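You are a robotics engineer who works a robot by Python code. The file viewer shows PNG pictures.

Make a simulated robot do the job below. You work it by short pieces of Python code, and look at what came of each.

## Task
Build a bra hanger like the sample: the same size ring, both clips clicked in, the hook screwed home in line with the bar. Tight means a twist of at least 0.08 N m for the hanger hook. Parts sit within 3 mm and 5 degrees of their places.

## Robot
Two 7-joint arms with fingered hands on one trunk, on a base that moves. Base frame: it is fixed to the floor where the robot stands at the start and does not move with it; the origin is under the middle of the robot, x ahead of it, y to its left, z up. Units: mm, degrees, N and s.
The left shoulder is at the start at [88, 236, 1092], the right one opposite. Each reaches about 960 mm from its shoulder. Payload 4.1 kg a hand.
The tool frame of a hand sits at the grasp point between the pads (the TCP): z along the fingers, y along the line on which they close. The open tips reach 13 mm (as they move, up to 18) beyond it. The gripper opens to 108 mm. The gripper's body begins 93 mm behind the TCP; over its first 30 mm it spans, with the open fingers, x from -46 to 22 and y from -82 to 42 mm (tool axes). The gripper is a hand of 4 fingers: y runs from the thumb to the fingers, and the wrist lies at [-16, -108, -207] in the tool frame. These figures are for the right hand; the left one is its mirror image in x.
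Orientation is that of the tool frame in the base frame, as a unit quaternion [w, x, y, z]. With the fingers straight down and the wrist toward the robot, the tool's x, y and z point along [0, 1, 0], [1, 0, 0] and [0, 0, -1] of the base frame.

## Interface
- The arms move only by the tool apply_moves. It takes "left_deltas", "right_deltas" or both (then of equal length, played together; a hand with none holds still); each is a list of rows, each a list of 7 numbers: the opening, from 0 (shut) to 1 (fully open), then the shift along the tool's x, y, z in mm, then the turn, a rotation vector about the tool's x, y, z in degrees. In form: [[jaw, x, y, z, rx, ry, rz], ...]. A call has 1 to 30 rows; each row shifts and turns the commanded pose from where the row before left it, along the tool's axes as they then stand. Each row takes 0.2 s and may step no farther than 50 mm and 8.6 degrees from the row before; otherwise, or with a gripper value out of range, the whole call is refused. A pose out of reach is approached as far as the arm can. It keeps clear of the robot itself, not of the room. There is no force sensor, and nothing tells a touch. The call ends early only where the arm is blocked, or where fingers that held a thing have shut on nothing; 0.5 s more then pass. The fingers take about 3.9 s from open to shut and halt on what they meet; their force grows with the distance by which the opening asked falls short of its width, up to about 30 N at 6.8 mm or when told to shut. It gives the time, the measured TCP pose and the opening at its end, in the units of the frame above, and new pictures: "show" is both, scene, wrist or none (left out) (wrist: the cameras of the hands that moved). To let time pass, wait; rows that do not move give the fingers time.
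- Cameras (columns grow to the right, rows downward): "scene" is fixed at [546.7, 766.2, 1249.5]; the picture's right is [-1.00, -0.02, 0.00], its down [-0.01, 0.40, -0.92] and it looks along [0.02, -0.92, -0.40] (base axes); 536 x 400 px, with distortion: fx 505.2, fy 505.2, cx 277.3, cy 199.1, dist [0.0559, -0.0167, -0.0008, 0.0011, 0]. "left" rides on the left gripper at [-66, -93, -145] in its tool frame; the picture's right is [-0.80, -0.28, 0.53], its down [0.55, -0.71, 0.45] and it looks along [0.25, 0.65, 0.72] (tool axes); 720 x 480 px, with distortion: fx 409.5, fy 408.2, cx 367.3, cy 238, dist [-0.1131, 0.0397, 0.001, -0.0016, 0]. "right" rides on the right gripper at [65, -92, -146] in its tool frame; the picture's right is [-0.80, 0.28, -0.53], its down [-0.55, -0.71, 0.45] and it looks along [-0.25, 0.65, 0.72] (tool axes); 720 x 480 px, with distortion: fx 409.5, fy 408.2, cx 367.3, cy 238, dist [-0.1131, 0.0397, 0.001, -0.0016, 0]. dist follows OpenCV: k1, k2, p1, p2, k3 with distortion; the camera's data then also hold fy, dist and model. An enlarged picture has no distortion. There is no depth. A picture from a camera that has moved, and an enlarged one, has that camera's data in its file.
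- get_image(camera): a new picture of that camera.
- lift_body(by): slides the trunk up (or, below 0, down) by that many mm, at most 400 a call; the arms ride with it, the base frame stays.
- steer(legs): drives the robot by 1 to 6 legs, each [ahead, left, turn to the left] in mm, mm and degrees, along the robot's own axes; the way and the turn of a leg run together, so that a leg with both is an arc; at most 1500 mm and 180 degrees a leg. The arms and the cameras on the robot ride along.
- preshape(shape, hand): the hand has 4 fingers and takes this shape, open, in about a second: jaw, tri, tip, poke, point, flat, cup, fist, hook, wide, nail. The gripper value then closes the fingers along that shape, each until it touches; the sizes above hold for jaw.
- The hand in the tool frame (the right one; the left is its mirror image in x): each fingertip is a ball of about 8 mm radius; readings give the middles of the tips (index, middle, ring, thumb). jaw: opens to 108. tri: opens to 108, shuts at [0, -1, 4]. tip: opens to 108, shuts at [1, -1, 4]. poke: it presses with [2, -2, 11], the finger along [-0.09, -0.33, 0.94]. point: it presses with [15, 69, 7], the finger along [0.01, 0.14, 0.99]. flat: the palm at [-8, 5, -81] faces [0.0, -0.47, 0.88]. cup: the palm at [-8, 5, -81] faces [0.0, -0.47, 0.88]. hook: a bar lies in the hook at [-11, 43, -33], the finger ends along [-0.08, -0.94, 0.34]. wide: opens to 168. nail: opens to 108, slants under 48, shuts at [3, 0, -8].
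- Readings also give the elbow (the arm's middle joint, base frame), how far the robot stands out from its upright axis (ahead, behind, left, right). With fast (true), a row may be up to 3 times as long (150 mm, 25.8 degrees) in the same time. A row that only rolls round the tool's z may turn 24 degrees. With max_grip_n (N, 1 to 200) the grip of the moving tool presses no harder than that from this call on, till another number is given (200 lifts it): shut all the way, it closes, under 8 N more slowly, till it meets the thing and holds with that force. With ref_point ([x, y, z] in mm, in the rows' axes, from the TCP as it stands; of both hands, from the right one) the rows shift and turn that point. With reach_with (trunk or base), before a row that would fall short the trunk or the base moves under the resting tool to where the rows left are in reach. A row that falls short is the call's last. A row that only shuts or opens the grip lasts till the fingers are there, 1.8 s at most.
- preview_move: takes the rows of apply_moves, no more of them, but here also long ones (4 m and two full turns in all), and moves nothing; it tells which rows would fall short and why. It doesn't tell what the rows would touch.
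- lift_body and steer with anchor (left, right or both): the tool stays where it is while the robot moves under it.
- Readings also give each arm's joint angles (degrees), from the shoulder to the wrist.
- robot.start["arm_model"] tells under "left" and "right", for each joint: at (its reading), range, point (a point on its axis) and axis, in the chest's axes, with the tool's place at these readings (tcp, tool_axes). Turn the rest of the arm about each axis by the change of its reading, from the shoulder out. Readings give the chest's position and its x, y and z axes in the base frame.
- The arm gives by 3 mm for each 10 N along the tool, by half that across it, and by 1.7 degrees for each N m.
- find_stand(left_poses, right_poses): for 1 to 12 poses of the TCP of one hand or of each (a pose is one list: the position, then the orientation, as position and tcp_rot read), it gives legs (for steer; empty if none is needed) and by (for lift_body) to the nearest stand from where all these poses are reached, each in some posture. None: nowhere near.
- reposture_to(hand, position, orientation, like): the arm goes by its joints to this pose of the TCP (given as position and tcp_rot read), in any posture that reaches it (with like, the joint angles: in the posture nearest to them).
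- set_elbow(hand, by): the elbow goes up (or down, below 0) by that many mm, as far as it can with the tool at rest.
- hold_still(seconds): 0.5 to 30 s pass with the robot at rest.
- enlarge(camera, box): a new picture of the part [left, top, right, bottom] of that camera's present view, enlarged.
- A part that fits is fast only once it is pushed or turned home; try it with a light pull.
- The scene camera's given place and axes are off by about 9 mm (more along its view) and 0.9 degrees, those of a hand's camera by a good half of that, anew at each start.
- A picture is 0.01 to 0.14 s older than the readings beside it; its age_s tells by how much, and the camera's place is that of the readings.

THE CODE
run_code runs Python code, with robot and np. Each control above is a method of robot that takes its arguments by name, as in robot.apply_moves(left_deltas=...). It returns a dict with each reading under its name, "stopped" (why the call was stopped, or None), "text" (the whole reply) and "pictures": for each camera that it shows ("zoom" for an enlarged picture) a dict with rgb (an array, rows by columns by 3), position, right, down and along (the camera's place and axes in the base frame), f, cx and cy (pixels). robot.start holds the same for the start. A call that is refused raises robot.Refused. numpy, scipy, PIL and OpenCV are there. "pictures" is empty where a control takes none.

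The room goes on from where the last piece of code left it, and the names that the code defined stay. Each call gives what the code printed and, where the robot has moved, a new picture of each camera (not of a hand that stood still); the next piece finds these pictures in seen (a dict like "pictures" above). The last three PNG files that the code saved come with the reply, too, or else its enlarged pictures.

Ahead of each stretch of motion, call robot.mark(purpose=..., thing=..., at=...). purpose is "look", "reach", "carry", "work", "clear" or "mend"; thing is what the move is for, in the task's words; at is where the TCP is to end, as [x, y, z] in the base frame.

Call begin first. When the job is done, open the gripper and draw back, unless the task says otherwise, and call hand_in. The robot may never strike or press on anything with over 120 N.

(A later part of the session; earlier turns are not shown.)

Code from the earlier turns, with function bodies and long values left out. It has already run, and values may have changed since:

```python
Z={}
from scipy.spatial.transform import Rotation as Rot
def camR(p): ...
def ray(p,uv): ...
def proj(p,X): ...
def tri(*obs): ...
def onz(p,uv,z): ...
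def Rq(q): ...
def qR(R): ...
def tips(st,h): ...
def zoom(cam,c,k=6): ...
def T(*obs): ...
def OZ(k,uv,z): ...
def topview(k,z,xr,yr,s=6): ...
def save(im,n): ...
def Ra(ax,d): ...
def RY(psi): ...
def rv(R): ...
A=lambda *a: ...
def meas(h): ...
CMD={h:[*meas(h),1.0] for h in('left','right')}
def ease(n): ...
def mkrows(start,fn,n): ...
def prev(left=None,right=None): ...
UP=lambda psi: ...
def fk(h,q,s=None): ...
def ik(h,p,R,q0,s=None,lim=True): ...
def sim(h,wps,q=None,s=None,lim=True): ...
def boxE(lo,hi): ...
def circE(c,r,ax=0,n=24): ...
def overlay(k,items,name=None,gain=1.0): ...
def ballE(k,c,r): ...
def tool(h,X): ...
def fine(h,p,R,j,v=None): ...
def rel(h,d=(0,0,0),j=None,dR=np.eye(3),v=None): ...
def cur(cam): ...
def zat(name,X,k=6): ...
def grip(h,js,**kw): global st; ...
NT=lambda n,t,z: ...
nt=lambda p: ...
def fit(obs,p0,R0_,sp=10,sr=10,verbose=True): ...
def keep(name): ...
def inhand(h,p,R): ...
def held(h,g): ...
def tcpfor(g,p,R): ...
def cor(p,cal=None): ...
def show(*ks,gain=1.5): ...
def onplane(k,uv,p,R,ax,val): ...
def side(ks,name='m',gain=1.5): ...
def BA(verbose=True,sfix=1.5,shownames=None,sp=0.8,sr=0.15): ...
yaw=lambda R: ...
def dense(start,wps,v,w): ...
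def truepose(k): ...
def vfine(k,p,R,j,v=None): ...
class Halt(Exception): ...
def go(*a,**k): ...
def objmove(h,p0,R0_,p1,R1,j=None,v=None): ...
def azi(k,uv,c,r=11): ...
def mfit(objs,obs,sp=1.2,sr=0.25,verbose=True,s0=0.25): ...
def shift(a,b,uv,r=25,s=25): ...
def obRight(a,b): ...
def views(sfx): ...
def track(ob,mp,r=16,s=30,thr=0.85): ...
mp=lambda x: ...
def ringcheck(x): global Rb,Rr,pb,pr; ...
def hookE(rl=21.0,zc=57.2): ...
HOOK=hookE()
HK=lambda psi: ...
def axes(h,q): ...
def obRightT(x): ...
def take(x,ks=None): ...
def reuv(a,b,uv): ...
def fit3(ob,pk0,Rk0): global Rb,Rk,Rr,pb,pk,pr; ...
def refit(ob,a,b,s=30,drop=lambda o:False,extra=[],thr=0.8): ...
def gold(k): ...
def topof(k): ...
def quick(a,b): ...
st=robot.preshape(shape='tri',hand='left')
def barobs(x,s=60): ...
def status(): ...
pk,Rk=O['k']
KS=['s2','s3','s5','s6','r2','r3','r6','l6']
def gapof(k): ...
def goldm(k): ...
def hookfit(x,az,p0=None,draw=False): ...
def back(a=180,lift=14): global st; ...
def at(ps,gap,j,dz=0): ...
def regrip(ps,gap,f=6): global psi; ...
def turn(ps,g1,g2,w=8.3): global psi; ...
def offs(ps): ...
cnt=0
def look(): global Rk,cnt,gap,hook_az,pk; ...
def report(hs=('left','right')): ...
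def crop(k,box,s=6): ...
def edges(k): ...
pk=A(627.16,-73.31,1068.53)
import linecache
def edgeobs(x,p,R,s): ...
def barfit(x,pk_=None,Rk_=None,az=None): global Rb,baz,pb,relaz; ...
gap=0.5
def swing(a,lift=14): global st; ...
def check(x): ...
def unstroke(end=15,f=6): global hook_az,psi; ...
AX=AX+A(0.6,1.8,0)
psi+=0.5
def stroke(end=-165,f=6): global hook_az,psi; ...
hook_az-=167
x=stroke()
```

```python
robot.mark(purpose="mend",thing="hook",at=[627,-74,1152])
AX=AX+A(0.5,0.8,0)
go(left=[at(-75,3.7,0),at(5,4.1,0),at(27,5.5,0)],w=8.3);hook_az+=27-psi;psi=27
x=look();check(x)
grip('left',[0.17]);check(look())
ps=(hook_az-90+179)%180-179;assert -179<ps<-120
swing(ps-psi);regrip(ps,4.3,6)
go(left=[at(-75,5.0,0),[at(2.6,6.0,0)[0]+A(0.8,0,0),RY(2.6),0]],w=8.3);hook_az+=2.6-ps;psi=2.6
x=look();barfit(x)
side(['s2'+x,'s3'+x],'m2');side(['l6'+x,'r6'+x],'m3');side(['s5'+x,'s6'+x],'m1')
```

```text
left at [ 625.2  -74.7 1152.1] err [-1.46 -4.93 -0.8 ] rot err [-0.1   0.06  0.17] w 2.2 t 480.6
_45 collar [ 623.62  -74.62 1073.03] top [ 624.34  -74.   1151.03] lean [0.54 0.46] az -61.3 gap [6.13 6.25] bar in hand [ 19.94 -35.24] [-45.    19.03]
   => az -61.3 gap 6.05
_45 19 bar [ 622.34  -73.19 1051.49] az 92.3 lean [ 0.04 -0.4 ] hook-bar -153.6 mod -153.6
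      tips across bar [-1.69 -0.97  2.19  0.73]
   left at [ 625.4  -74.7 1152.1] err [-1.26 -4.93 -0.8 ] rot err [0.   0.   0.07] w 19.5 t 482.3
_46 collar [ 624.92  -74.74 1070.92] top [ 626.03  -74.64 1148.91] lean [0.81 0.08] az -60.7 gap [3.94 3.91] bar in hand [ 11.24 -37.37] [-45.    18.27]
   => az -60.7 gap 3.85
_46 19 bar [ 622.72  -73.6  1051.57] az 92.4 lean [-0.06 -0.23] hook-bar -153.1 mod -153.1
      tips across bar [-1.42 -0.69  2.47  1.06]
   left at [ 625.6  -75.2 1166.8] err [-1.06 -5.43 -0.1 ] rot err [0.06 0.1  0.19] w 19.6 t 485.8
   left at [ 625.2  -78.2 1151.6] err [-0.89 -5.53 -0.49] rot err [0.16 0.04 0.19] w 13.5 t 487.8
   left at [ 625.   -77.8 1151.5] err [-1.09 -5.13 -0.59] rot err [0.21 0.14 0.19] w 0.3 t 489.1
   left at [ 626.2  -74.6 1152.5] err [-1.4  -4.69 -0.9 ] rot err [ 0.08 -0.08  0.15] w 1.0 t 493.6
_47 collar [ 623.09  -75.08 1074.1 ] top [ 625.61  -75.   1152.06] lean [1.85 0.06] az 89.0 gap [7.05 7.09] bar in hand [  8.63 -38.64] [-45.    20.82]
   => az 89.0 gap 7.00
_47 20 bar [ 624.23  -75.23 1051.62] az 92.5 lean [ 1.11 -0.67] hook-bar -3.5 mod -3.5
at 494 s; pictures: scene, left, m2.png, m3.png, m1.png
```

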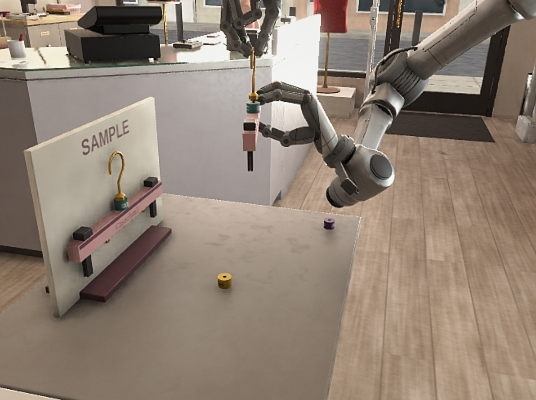

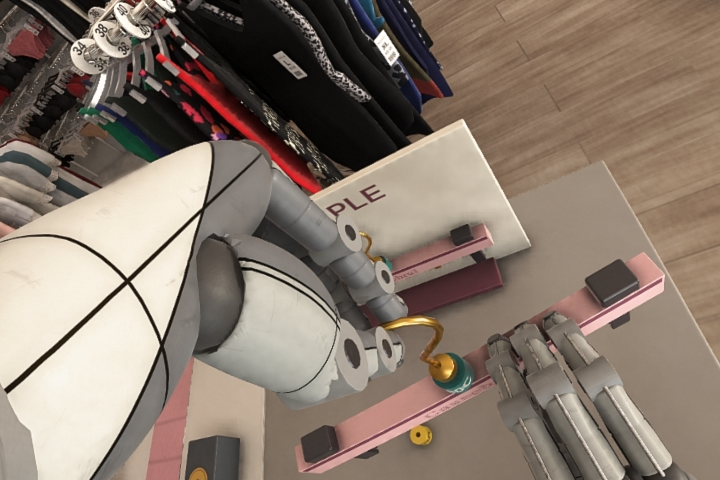

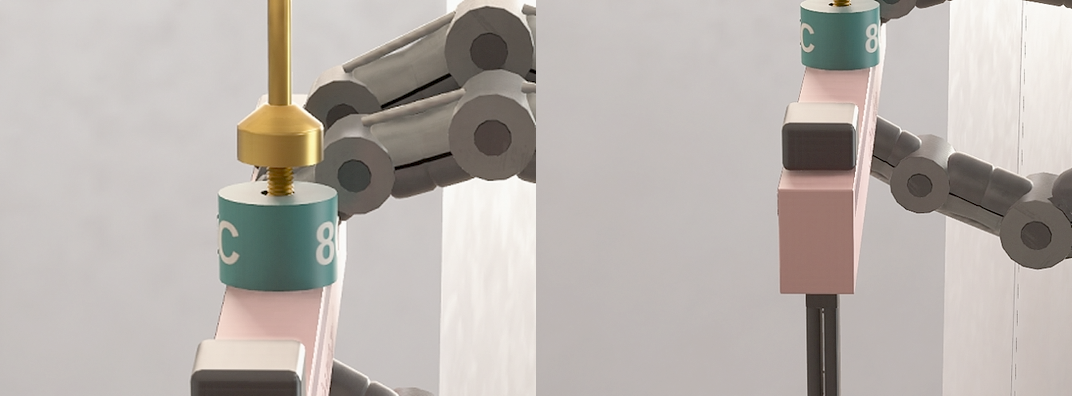

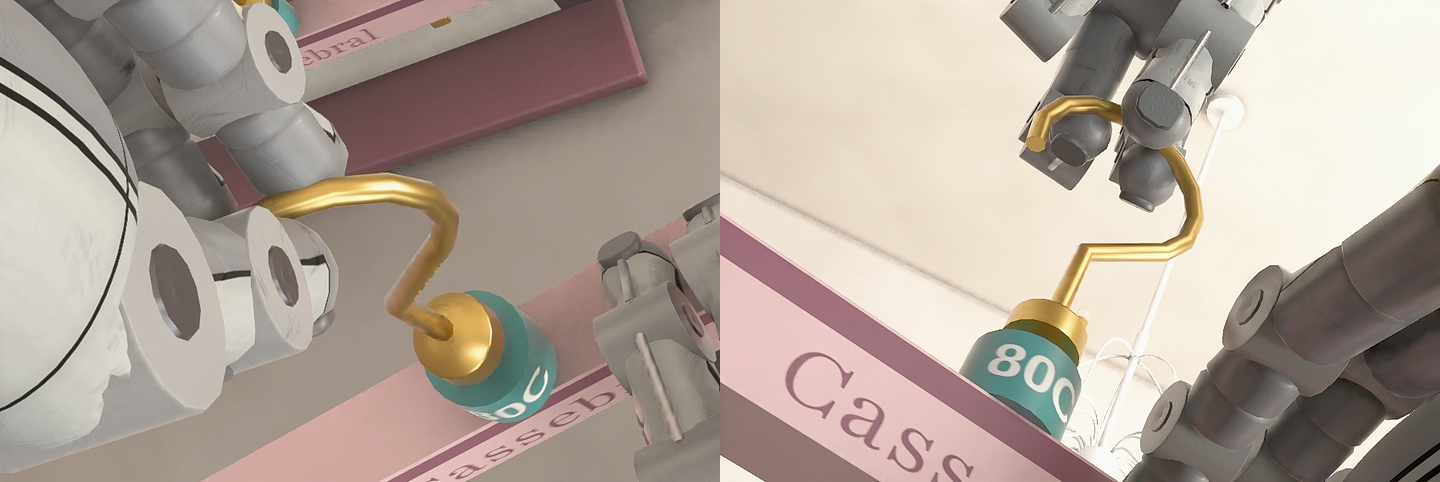

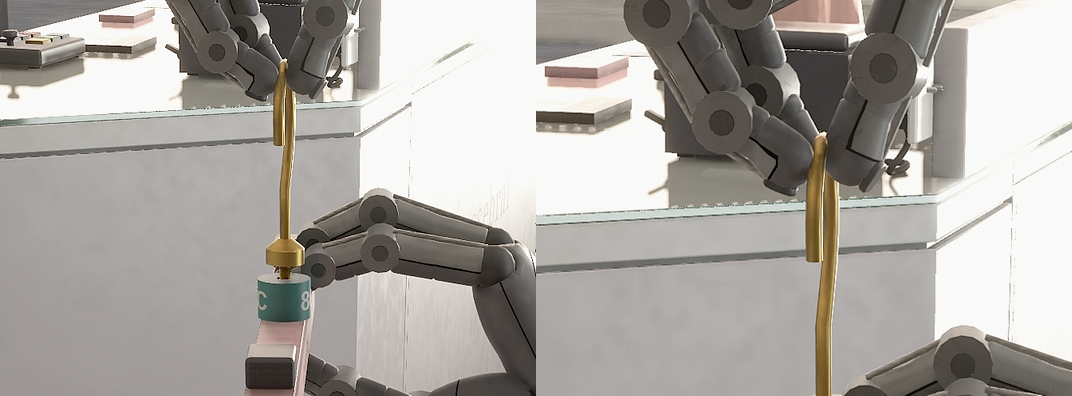

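```python
robot.mark(purpose="work",thing="hook",at=[627,-74,1149])
go(left=[rel('left',(0.3,0.9,-2.6),dR=Ra('z',3.9))],n=4);psi+=3.9
x=look();barfit(x)
side(['s2'+x,'s2r'],'m2');side(['l6'+x,'r6'+x],'m3');side(['s3'+x,'s6'+x],'m1')
```

```text
left at [ 625.9  -73.7 1149.4] err [-2.   -4.69 -1.4 ] rot err [ 0.32  0.02 -0.01] w 2.4 t 495.1
_48 collar [ 624.46  -74.96 1071.24] top [ 625.59  -73.85 1149.22] lean [0.83 0.81] az 91.1 gap [4.28 4.32] bar in hand [ 13.86 -39.28] [-45.    21.39]
   => az 91.1 gap 4.09
_48 19 bar [ 626.22  -78.31 1052.13] az 92.4 lean [4.43 0.39] hook-bar -1.3 mod -1.3
at 495 s; pictures: scene, left, m2.png, m3.png, m1.png
```

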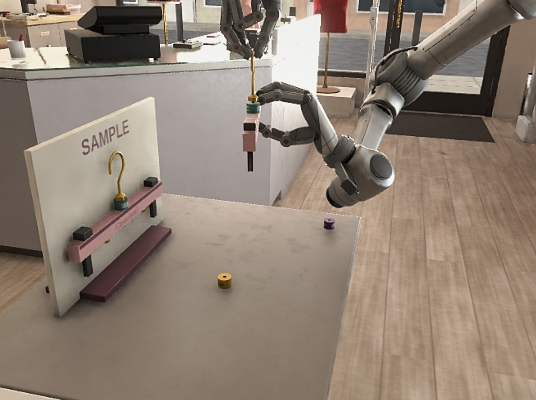

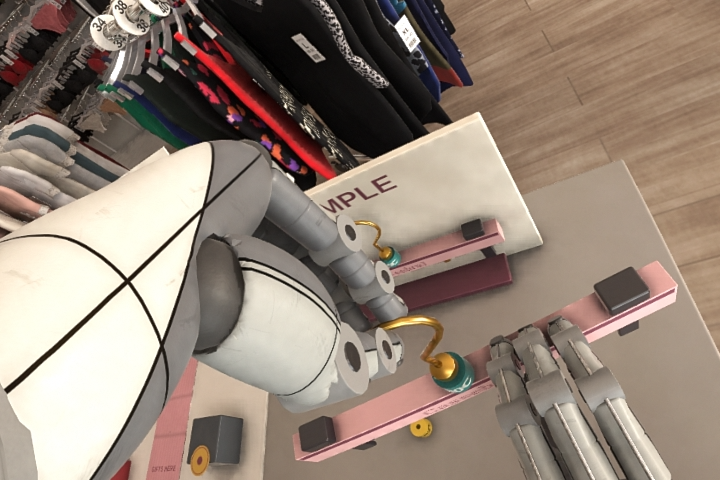

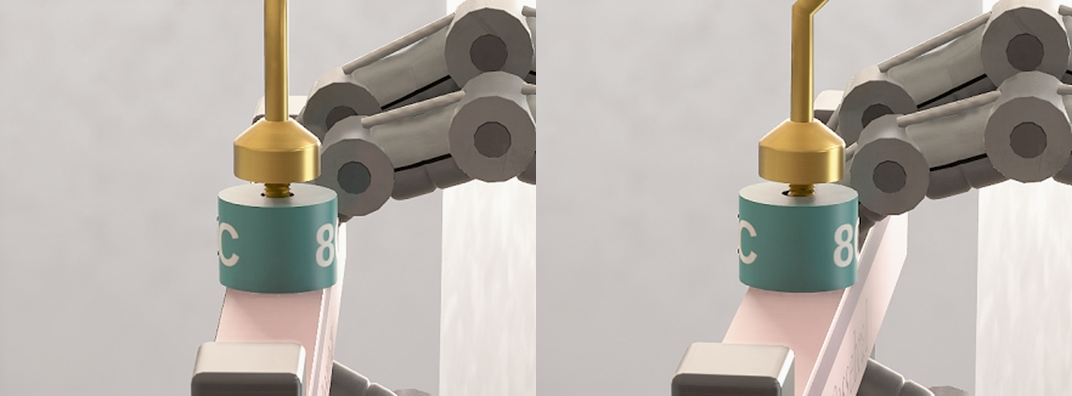

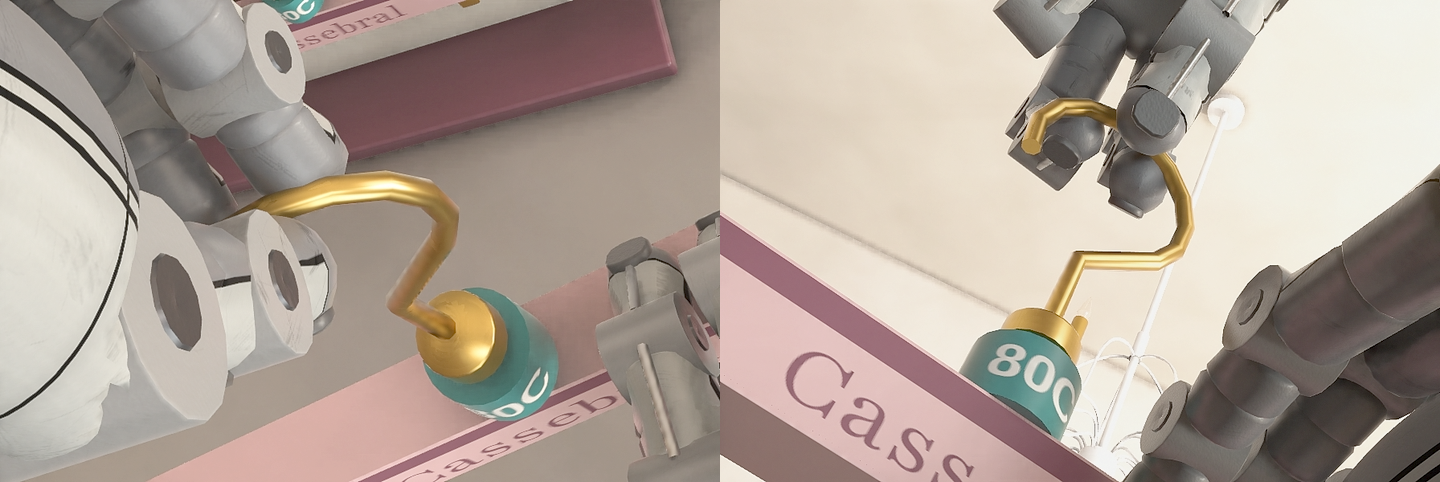

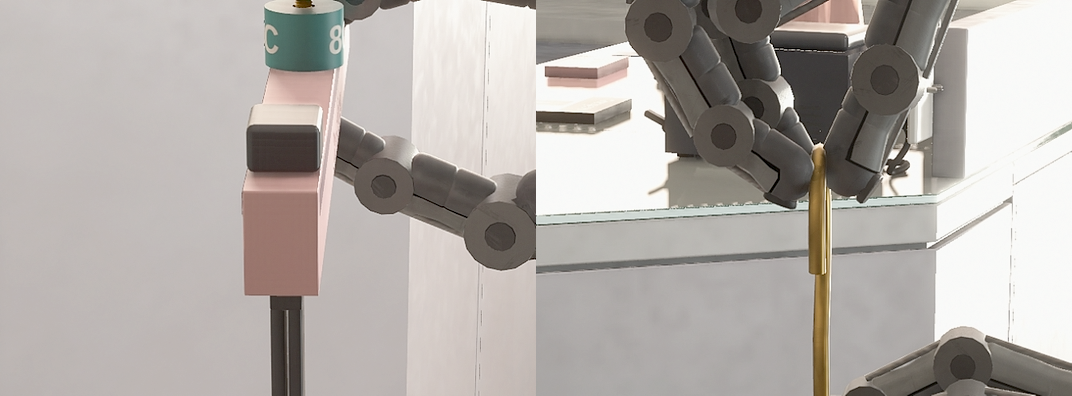

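```python
go(left=[rel('left',(0.2,-0.6,-0.2),dR=Ra('z',1.6)),rel('left',(0.3,-0.6,-2.2),dR=Ra('z',1.6))],n=4);psi+=1.6
x=look();barfit(x);print(CMD['left'][0]-at(psi,0,0)[0])
side(['s2'+x,'s2r'],'m2');side(['l6'+x,'r6'+x],'m3');side(['s3'+x,'s6'+x],'m1')
```

```text
left at [ 626.8  -74.6 1148.5] err [-1.4  -4.99 -0.1 ] rot err [0.24 0.1  0.01] w 2.0 t 496.4
_49 collar [ 624.77  -74.79 1070.64] top [ 625.3   -74.23 1148.64] lean [0.38 0.41] az 92.2 gap [3.99 4.01] bar in hand [  6.62 -34.17] [-45.    16.38]
   => az 92.2 gap 3.86
_49 20 bar [ 623.59  -74.54 1051.32] az 92.1 lean [2.5  0.11] hook-bar 0.1 mod 0.1
[1.46 0.24 1.2 ]
at 496 s; pictures: scene, m2.png, m3.png, m1.png
```

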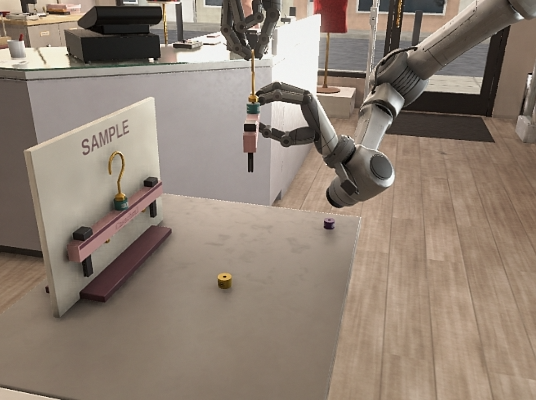

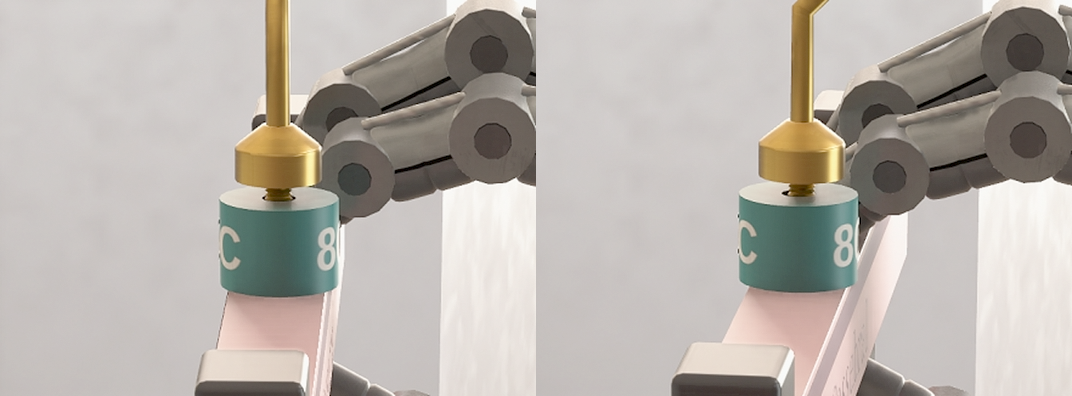

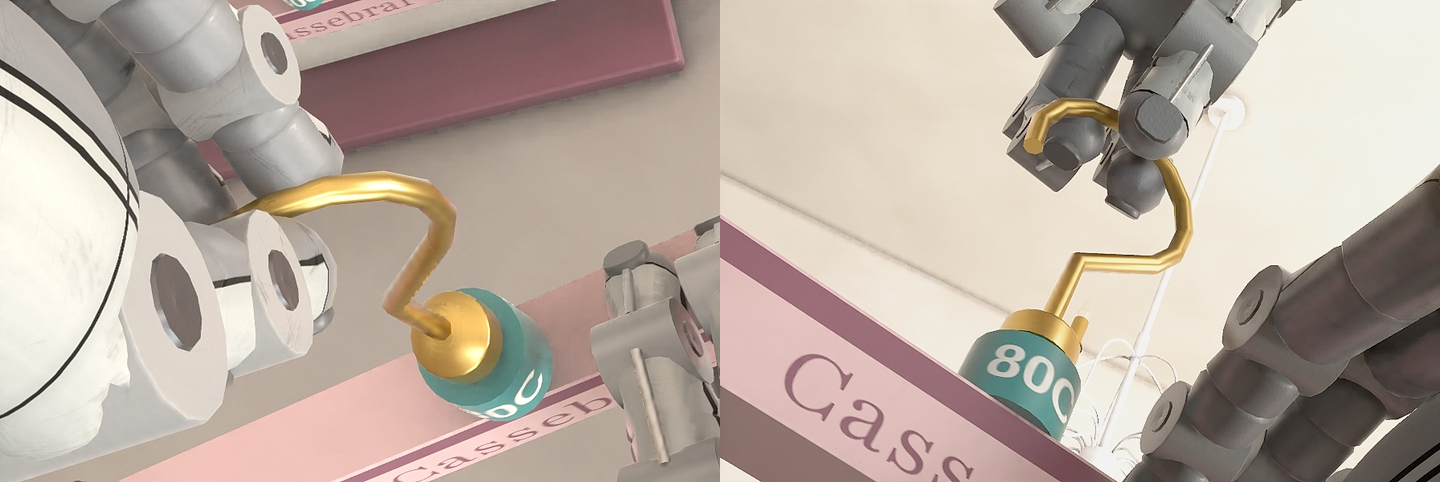

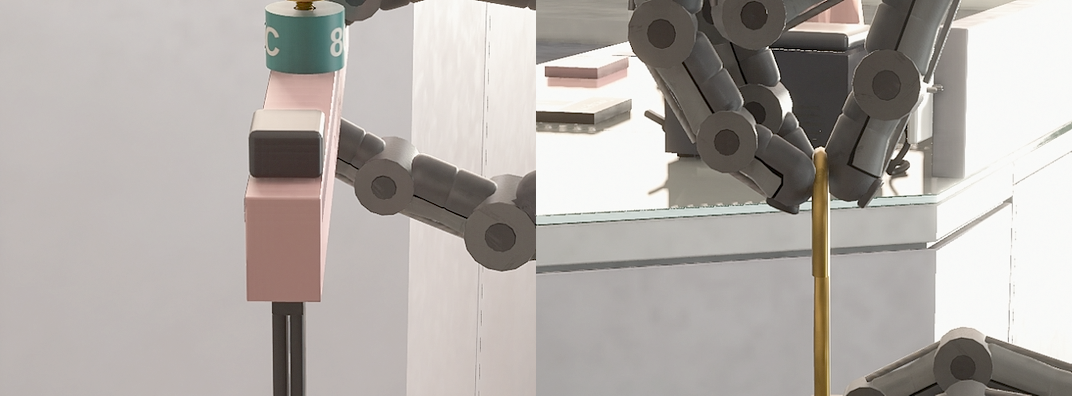

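```python
def at2(ps,g,dx): w=at(ps,g,0);w[0]=w[0]+A(dx,0,0);return w
go(left=[rel('left',(0,0,-1.0)),at2(-18,-0.3,1.2)],w=6);hook_az-=psi+18;psi=-18
x=look();barfit(x)
side(['s2'+x,'s2r'],'m2');side(['l6'+x,'r6'+x],'m3');side(['s3'+x,'s6'+x],'m1')
```

```text
left at [ 625.9  -74.7 1146.5] err [-2.33 -4.56 -0.6 ] rot err [0.   0.   0.02] w 0.1 t 498.2
_50 collar [ 617.03  -70.07 1078.02] top [ 626.65  -74.6  1155.29] lean [ 7.07 -3.33] az 73.2 gap [11.55 11.28] bar in hand [ 10.89 -35.89] [-45.    19.65]
   => az 73.1 gap 11.99
_50 19 bar [ 614.56  -74.82 1055.57] az 96.4 lean [-0.53 -2.5 ] hook-bar -23.3 mod -23.3
at 498 s; pictures: scene, left, m2.png, m3.png, m1.png
```

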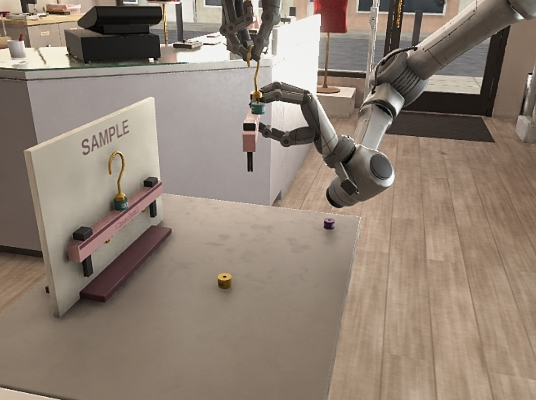

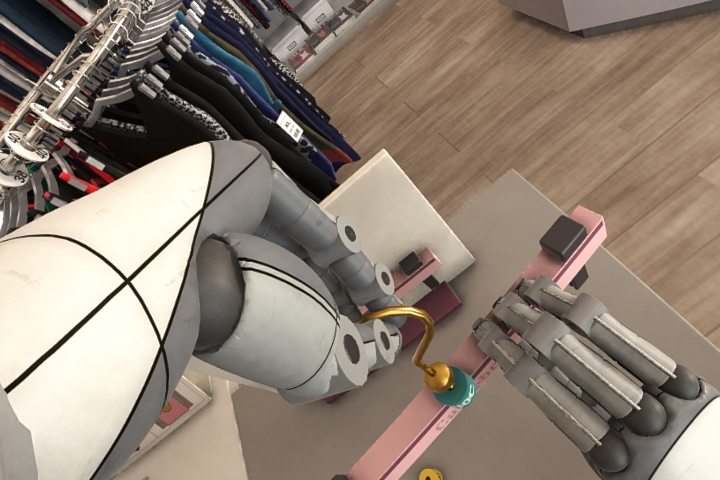

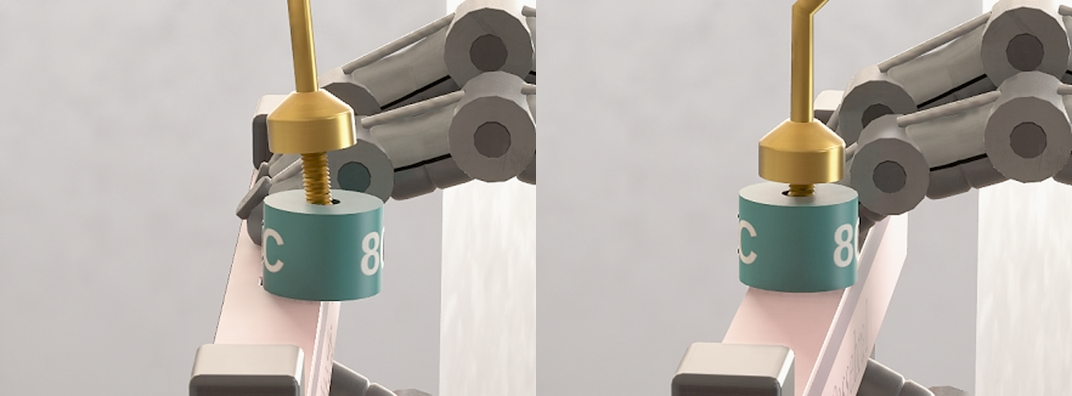

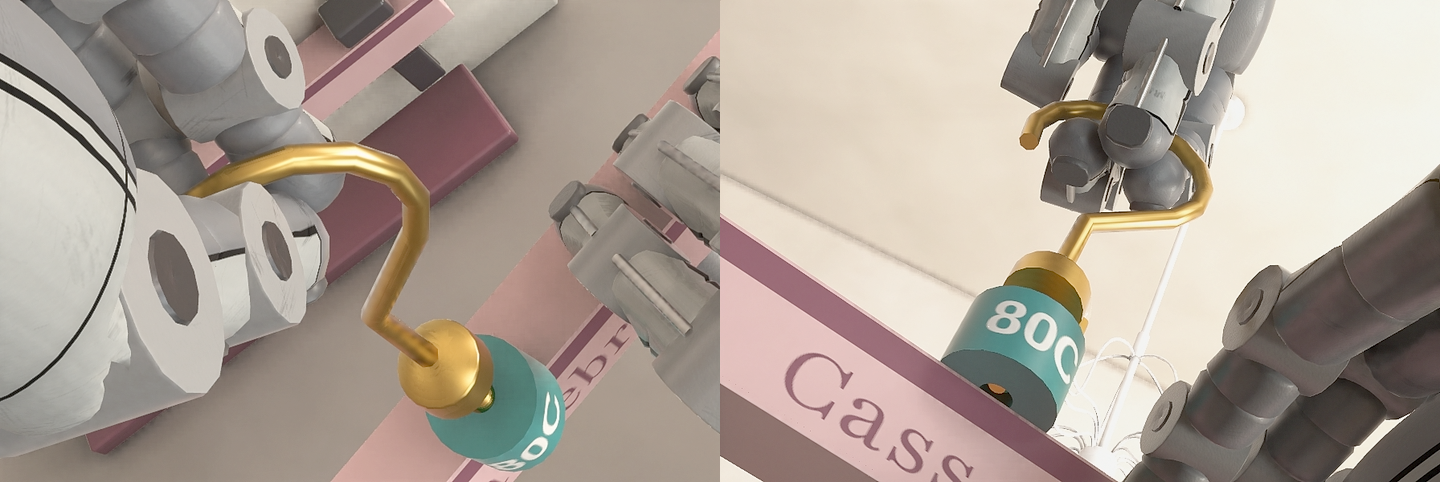

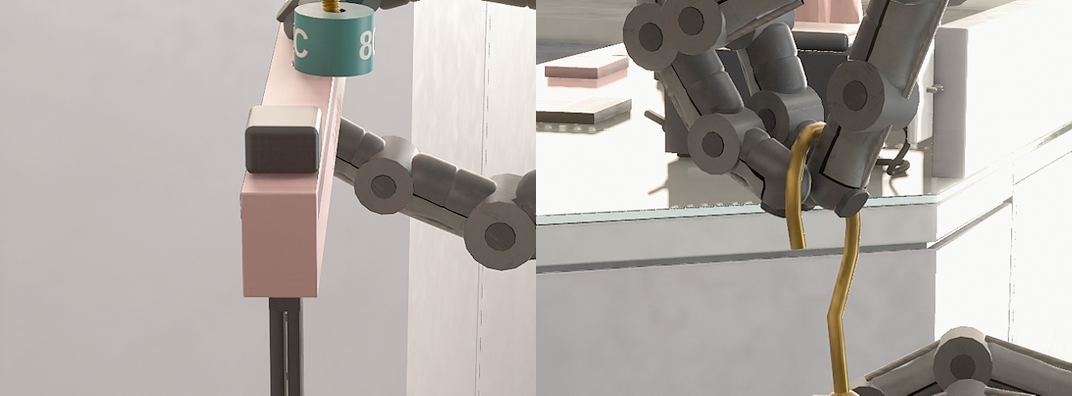

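```python
Z['r5'+x]=zoom('right',(322,232),6);Z['l7'+x]=zoom('left',(445,385),6);Z['l8'+x]=zoom('left',(375,325),6)
side(['r5'+x],'m1');side(['l7'+x,'l8'+x],'m2')
print(st['left_fingertips'])
overlay('r6'+x,[(HOOK,pk,Rk)],name='m3',gain=1.3)
print('tip',pk+Rk@A(0,0,-25))
print((tips(st,'left')-pk)@Rk)
for k in('r2','r3','s3'):
    uv={'r2':(420,150),'r3':(470,303),'s3':(280,290)}[k];print(k,shift(k+'_47',k+x,uv,40,30)[0]-A(*uv))
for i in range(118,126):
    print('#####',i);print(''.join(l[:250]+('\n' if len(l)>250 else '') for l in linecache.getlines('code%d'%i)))
```

```text
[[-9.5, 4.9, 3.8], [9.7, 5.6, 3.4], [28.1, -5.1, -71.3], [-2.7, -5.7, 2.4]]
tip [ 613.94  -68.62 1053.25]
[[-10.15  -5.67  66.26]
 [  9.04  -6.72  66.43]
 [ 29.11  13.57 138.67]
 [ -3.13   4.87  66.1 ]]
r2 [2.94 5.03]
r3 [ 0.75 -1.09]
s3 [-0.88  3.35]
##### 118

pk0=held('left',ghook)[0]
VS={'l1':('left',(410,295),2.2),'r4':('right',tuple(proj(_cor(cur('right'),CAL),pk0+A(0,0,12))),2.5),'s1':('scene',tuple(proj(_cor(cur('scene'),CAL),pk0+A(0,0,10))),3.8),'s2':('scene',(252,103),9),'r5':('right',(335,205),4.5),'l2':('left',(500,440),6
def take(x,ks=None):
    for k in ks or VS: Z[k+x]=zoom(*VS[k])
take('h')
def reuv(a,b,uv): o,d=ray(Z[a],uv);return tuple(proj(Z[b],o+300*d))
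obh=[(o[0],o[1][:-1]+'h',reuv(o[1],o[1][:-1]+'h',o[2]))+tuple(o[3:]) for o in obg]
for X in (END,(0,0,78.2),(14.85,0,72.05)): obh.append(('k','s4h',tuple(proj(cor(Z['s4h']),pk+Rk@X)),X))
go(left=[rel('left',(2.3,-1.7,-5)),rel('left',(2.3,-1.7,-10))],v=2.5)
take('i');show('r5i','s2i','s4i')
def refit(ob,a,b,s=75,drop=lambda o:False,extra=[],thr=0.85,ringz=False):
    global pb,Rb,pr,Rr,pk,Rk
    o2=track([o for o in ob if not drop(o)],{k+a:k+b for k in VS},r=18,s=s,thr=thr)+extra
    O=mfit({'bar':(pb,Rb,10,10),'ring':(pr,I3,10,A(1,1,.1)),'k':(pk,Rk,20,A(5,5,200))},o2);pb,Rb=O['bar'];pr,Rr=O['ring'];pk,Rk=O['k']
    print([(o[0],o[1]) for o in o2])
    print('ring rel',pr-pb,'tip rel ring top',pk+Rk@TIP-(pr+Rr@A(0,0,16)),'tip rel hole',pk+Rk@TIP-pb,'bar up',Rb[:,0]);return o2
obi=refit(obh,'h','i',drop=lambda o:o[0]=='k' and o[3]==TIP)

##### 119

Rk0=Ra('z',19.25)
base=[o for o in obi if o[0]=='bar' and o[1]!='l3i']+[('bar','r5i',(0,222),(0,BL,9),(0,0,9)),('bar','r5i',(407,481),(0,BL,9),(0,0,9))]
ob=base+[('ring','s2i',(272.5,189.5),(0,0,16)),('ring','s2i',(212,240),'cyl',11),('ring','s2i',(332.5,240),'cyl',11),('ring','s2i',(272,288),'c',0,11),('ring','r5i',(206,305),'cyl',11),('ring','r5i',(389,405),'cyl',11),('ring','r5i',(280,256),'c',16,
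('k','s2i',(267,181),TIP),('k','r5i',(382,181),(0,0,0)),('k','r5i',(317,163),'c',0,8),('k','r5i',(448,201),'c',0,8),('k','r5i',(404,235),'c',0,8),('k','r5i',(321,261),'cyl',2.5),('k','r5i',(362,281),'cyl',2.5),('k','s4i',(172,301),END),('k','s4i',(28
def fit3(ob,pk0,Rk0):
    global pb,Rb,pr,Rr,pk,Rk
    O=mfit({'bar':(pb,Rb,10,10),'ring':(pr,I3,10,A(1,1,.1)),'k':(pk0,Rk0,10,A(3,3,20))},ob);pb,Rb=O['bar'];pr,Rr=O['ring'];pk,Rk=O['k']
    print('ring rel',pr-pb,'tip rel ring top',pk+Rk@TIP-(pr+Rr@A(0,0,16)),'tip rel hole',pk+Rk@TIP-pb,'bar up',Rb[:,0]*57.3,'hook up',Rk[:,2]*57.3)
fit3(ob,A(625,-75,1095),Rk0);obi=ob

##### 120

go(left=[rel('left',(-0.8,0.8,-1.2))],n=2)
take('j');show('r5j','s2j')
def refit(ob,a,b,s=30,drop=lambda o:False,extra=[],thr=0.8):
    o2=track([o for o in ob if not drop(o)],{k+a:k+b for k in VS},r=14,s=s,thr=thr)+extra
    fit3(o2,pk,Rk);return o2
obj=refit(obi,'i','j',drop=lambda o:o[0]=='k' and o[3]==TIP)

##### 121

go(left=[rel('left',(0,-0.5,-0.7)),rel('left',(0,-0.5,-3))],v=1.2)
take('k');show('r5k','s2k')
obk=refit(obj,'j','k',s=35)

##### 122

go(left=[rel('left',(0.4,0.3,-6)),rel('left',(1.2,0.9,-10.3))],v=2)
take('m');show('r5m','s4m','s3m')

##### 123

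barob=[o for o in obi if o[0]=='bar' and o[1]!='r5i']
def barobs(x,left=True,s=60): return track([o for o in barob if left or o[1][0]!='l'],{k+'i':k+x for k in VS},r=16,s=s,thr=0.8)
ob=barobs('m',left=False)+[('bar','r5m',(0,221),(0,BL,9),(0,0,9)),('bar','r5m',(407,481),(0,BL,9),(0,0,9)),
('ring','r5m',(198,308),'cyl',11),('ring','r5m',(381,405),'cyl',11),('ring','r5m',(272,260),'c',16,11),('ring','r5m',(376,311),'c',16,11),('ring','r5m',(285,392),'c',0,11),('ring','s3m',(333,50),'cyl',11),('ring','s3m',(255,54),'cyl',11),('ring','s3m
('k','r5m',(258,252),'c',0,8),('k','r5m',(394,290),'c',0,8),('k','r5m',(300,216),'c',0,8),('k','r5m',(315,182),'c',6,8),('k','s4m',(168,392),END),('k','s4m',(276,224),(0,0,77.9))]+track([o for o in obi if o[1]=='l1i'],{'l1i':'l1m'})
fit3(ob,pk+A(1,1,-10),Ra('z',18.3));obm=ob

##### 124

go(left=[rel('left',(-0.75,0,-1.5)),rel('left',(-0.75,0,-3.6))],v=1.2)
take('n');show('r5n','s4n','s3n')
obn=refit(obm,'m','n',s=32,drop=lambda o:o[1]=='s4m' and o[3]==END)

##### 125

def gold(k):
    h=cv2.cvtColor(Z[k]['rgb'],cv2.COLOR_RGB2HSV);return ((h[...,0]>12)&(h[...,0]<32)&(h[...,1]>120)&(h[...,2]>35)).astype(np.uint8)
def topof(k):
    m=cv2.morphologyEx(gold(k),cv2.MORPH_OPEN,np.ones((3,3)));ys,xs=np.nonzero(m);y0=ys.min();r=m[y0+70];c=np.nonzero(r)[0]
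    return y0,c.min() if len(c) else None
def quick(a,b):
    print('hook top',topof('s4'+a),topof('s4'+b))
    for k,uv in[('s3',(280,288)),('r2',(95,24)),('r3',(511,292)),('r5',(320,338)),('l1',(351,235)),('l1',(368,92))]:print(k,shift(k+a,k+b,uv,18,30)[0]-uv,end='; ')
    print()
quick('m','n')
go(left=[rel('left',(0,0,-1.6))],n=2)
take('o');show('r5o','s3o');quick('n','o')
at 498 s; pictures: m1.png, m2.png, m3.png
```

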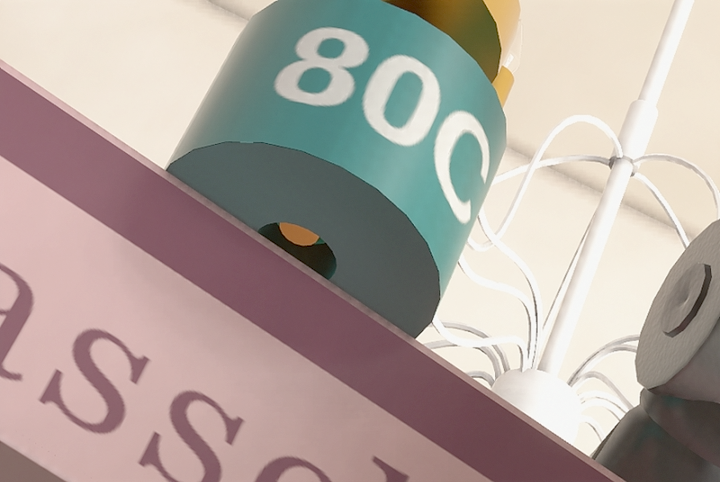

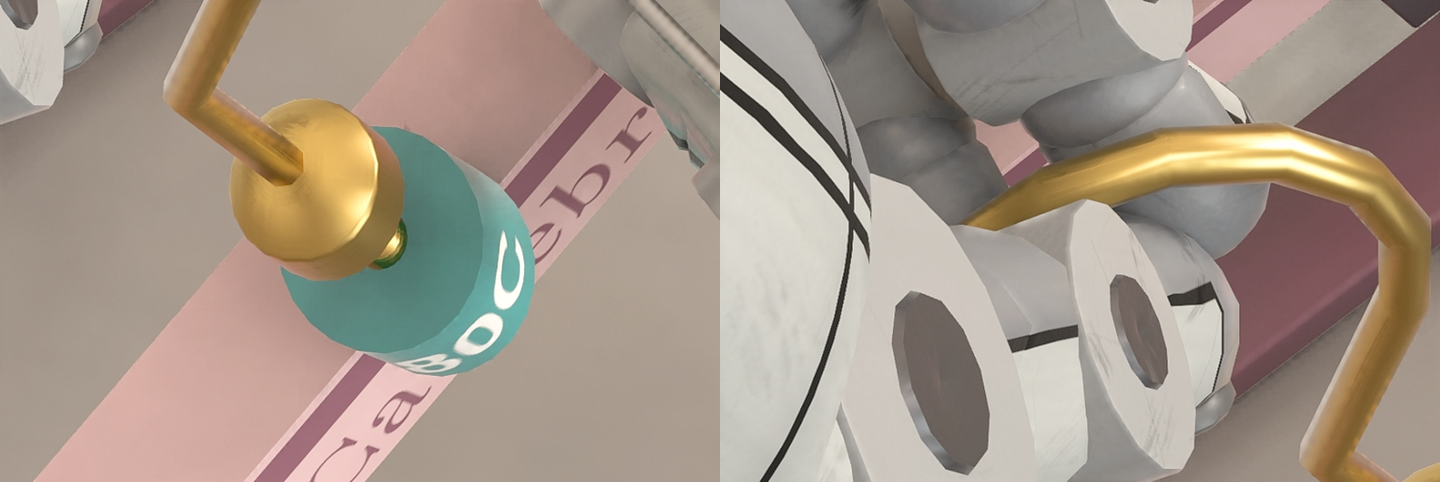

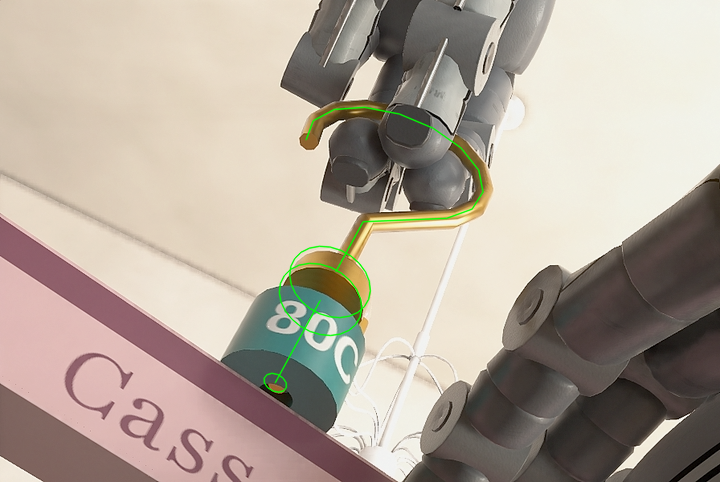

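```python
robot.mark(purpose="mend",thing="size ring",at=[631,-77,1146])
pbn=A(624.3,-74.9,1051.4)
go(left=[rel('left',(5.5,-2.5,-0.3))],v=1.0)
def look2():
    global cnt,hook_az,pk,Rk,x
    cnt+=1;x='_%d'%cnt;take(x,KS);Z['r5'+x]=zoom('right',(322,225),5);pk,Rk=hookfit(x,hook_az);pk,Rk=hookfit(x,yaw(Rk))
    hook_az+=(yaw(Rk)-hook_az+180)%360-180
    print('tip rel hole',pk+Rk@A(0,0,-25)-pbn,'tips',((tips(st,'left')-pk)@Rk)[[0,1,3]].round(1).tolist())
    side(['s2'+x,'s6'+x],'m1');side(['l6'+x,'r5'+x],'m2');overlay('r6'+x,[(HOOK,pk,Rk)],name='m3',gain=1.3)
pk=pk+A(3,-1.5,0);look2()
```

```text
left at [ 633.4  -77.  1145.9] err [-0.33 -4.36 -0.9 ] rot err [0.   0.   0.18] w 0.0 t 500.3
_51 collar [ 619.22  -69.57 1080.17] top [ 632.98  -79.15 1156.35] lean [10.11 -7.04] az 73.4 gap [13.55 13.2 ] bar in hand [  3.07 -39.05] [-45.    18.96]
_51 collar [ 619.22  -69.57 1080.17] top [ 632.98  -79.15 1156.35] lean [10.11 -7.04] az 73.4 gap [13.55 13.2 ] bar in hand [  3.07 -39.05] [-45.    18.96]
tip rel hole [-9.5   8.4   4.36] tips [[-7.9, -6.4, 65.4], [11.8, -7.7, 64.8], [-1.3, 3.2, 64.3]]
at 500 s; pictures: scene, left, m1.png, m2.png, m3.png
```

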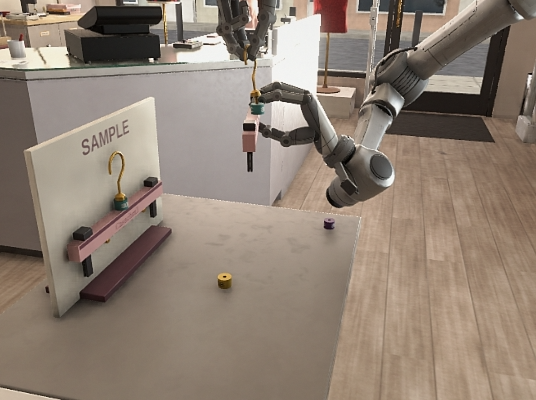

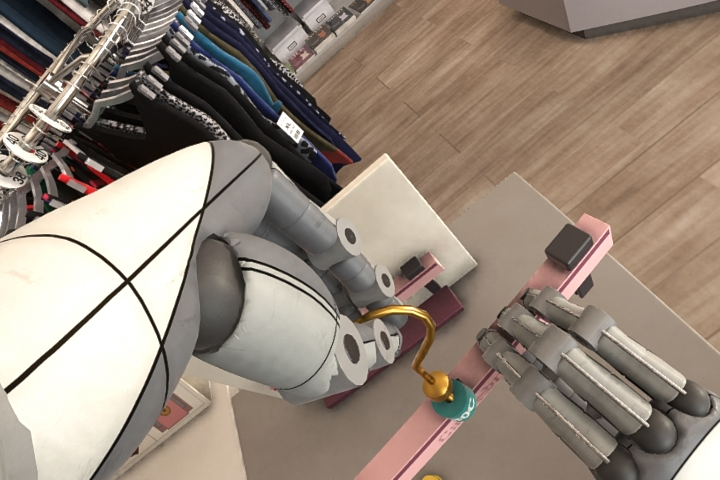

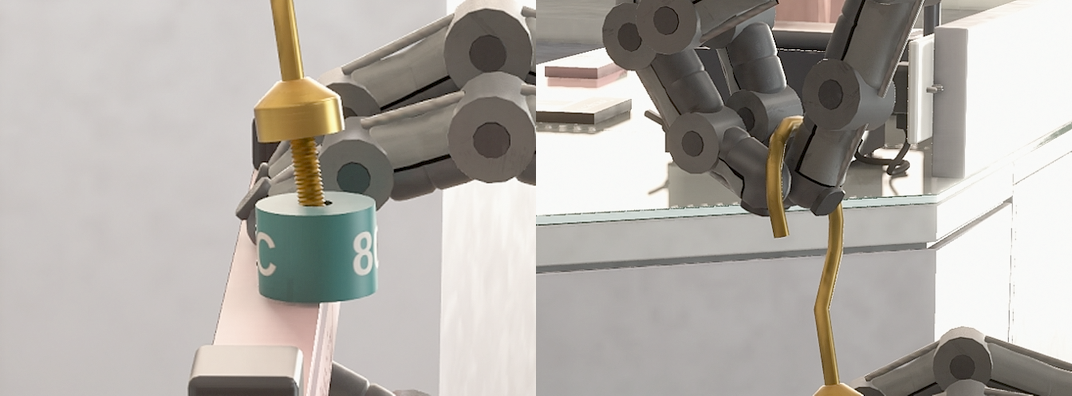

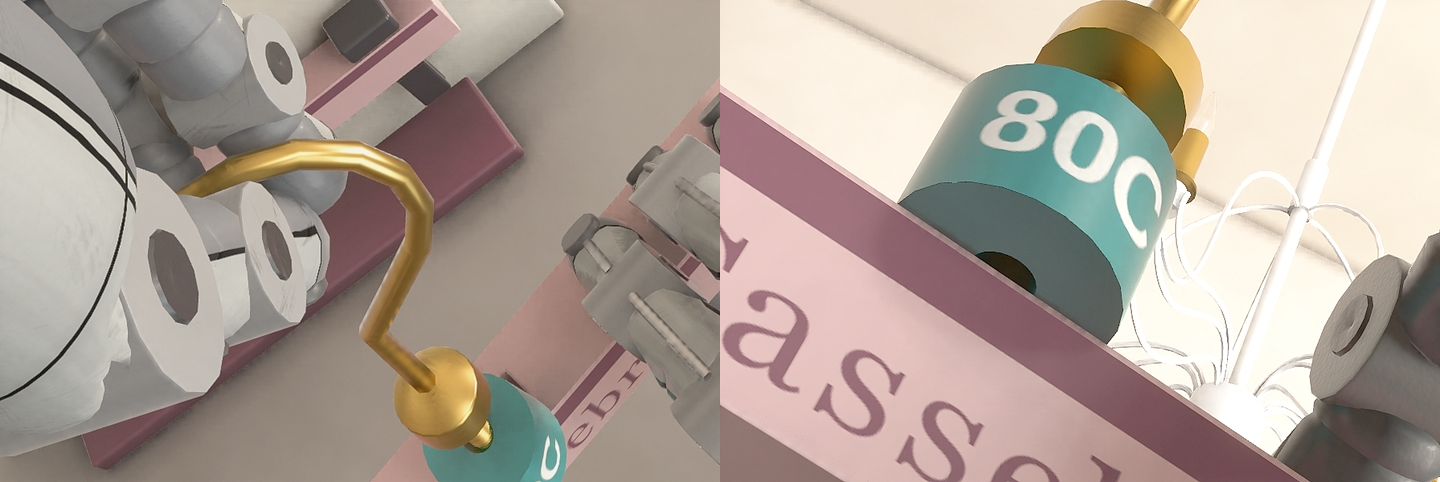

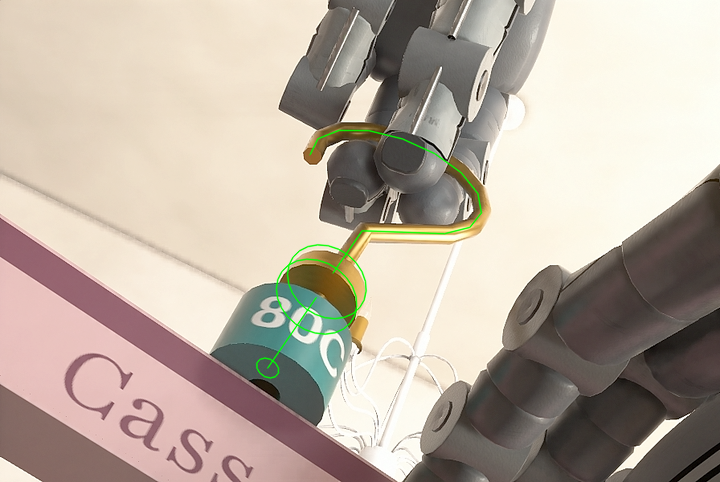

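```python
pbn=A(624.5,-74.8,1050.9)
def Qpt(): u=Rk[:,2];return pk+u*(pbn[2]+16-pk[2])/u[2]
def ringx(k):
    im=Z[k]['rgb'].astype(float);te=(im[...,1]-im[...,0])/(im.sum(2)+1);xs=np.nonzero((te[275:290]>0.05).mean(0)>0.5)[0];return (xs.min()+xs.max())/2
def rigid(d,rot,extra=(0,0,0),about=None,n=1,dR=None):
    Q=Qpt() if about is None else about;p,R,j=CMD['left'];off=A(-1.4,-4.7,-0.6);out=[]
    for i in range(1,n+1):
        f=i/n;D=Ra('z',rot*f)
        if dR is not None:D=Rot.from_rotvec(Rot.from_matrix(dR).as_rotvec()*f).as_matrix()@D
        out.append([Q+D@(p+off-Q)-off+f*(A(*d)+A(*extra)),D@R,j])
    return out
print('Q',Qpt()-pbn,[ringx('s2_%d'%i) for i in(46,47,49,50,51)])
go(left=rigid((3.7,1.8,-1.8),-18,n=4),v=0.9,w=3);hook_az-=18;pk=pk+A(3.5,1,-1.8)
look2();print('Q',Qpt()-pbn,ringx('s2'+x),st['left_fingertips'])
```

```text
Q [-7.68  6.9  16.  ] [np.float64(277.5), np.float64(277.5), np.float64(278.5), np.float64(322.5), np.float64(317.5)]
   left at [ 632.5  -79.7 1144. ] err [-1.25 -4.53 -1.  ] rot err [ 0.21 -0.15  0.41] w 0.0 t 502.2
_52 collar [ 623.94  -69.61 1078.33] top [ 632.08  -81.41 1155.  ] lean [ 5.98 -8.67] az 56.4 gap [12.26 12.02] bar in hand [ 45.  -38.6] [-45.    19.55]
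_52 collar [ 623.94  -69.61 1078.33] top [ 632.08  -81.41 1155.  ] lean [ 5.98 -8.67] az 56.4 gap [12.26 12.02] bar in hand [ 45.  -38.6] [-45.    19.55]
tip rel hole [-3.17  8.97  2.86] tips [[-8.5, -5.5, 64.5], [11.1, -7.1, 64.1], [-1.8, 4.0, 63.8]]
Q [-1.77  6.95 16.  ] 287.0 [[-9.1, 4.0, 3.7], [10.6, 4.9, 3.2], [28.1, -5.1, -71.3], [-2.7, -5.7, 2.4]]
at 502 s; pictures: scene, left, m1.png, m2.png, m3.png
```

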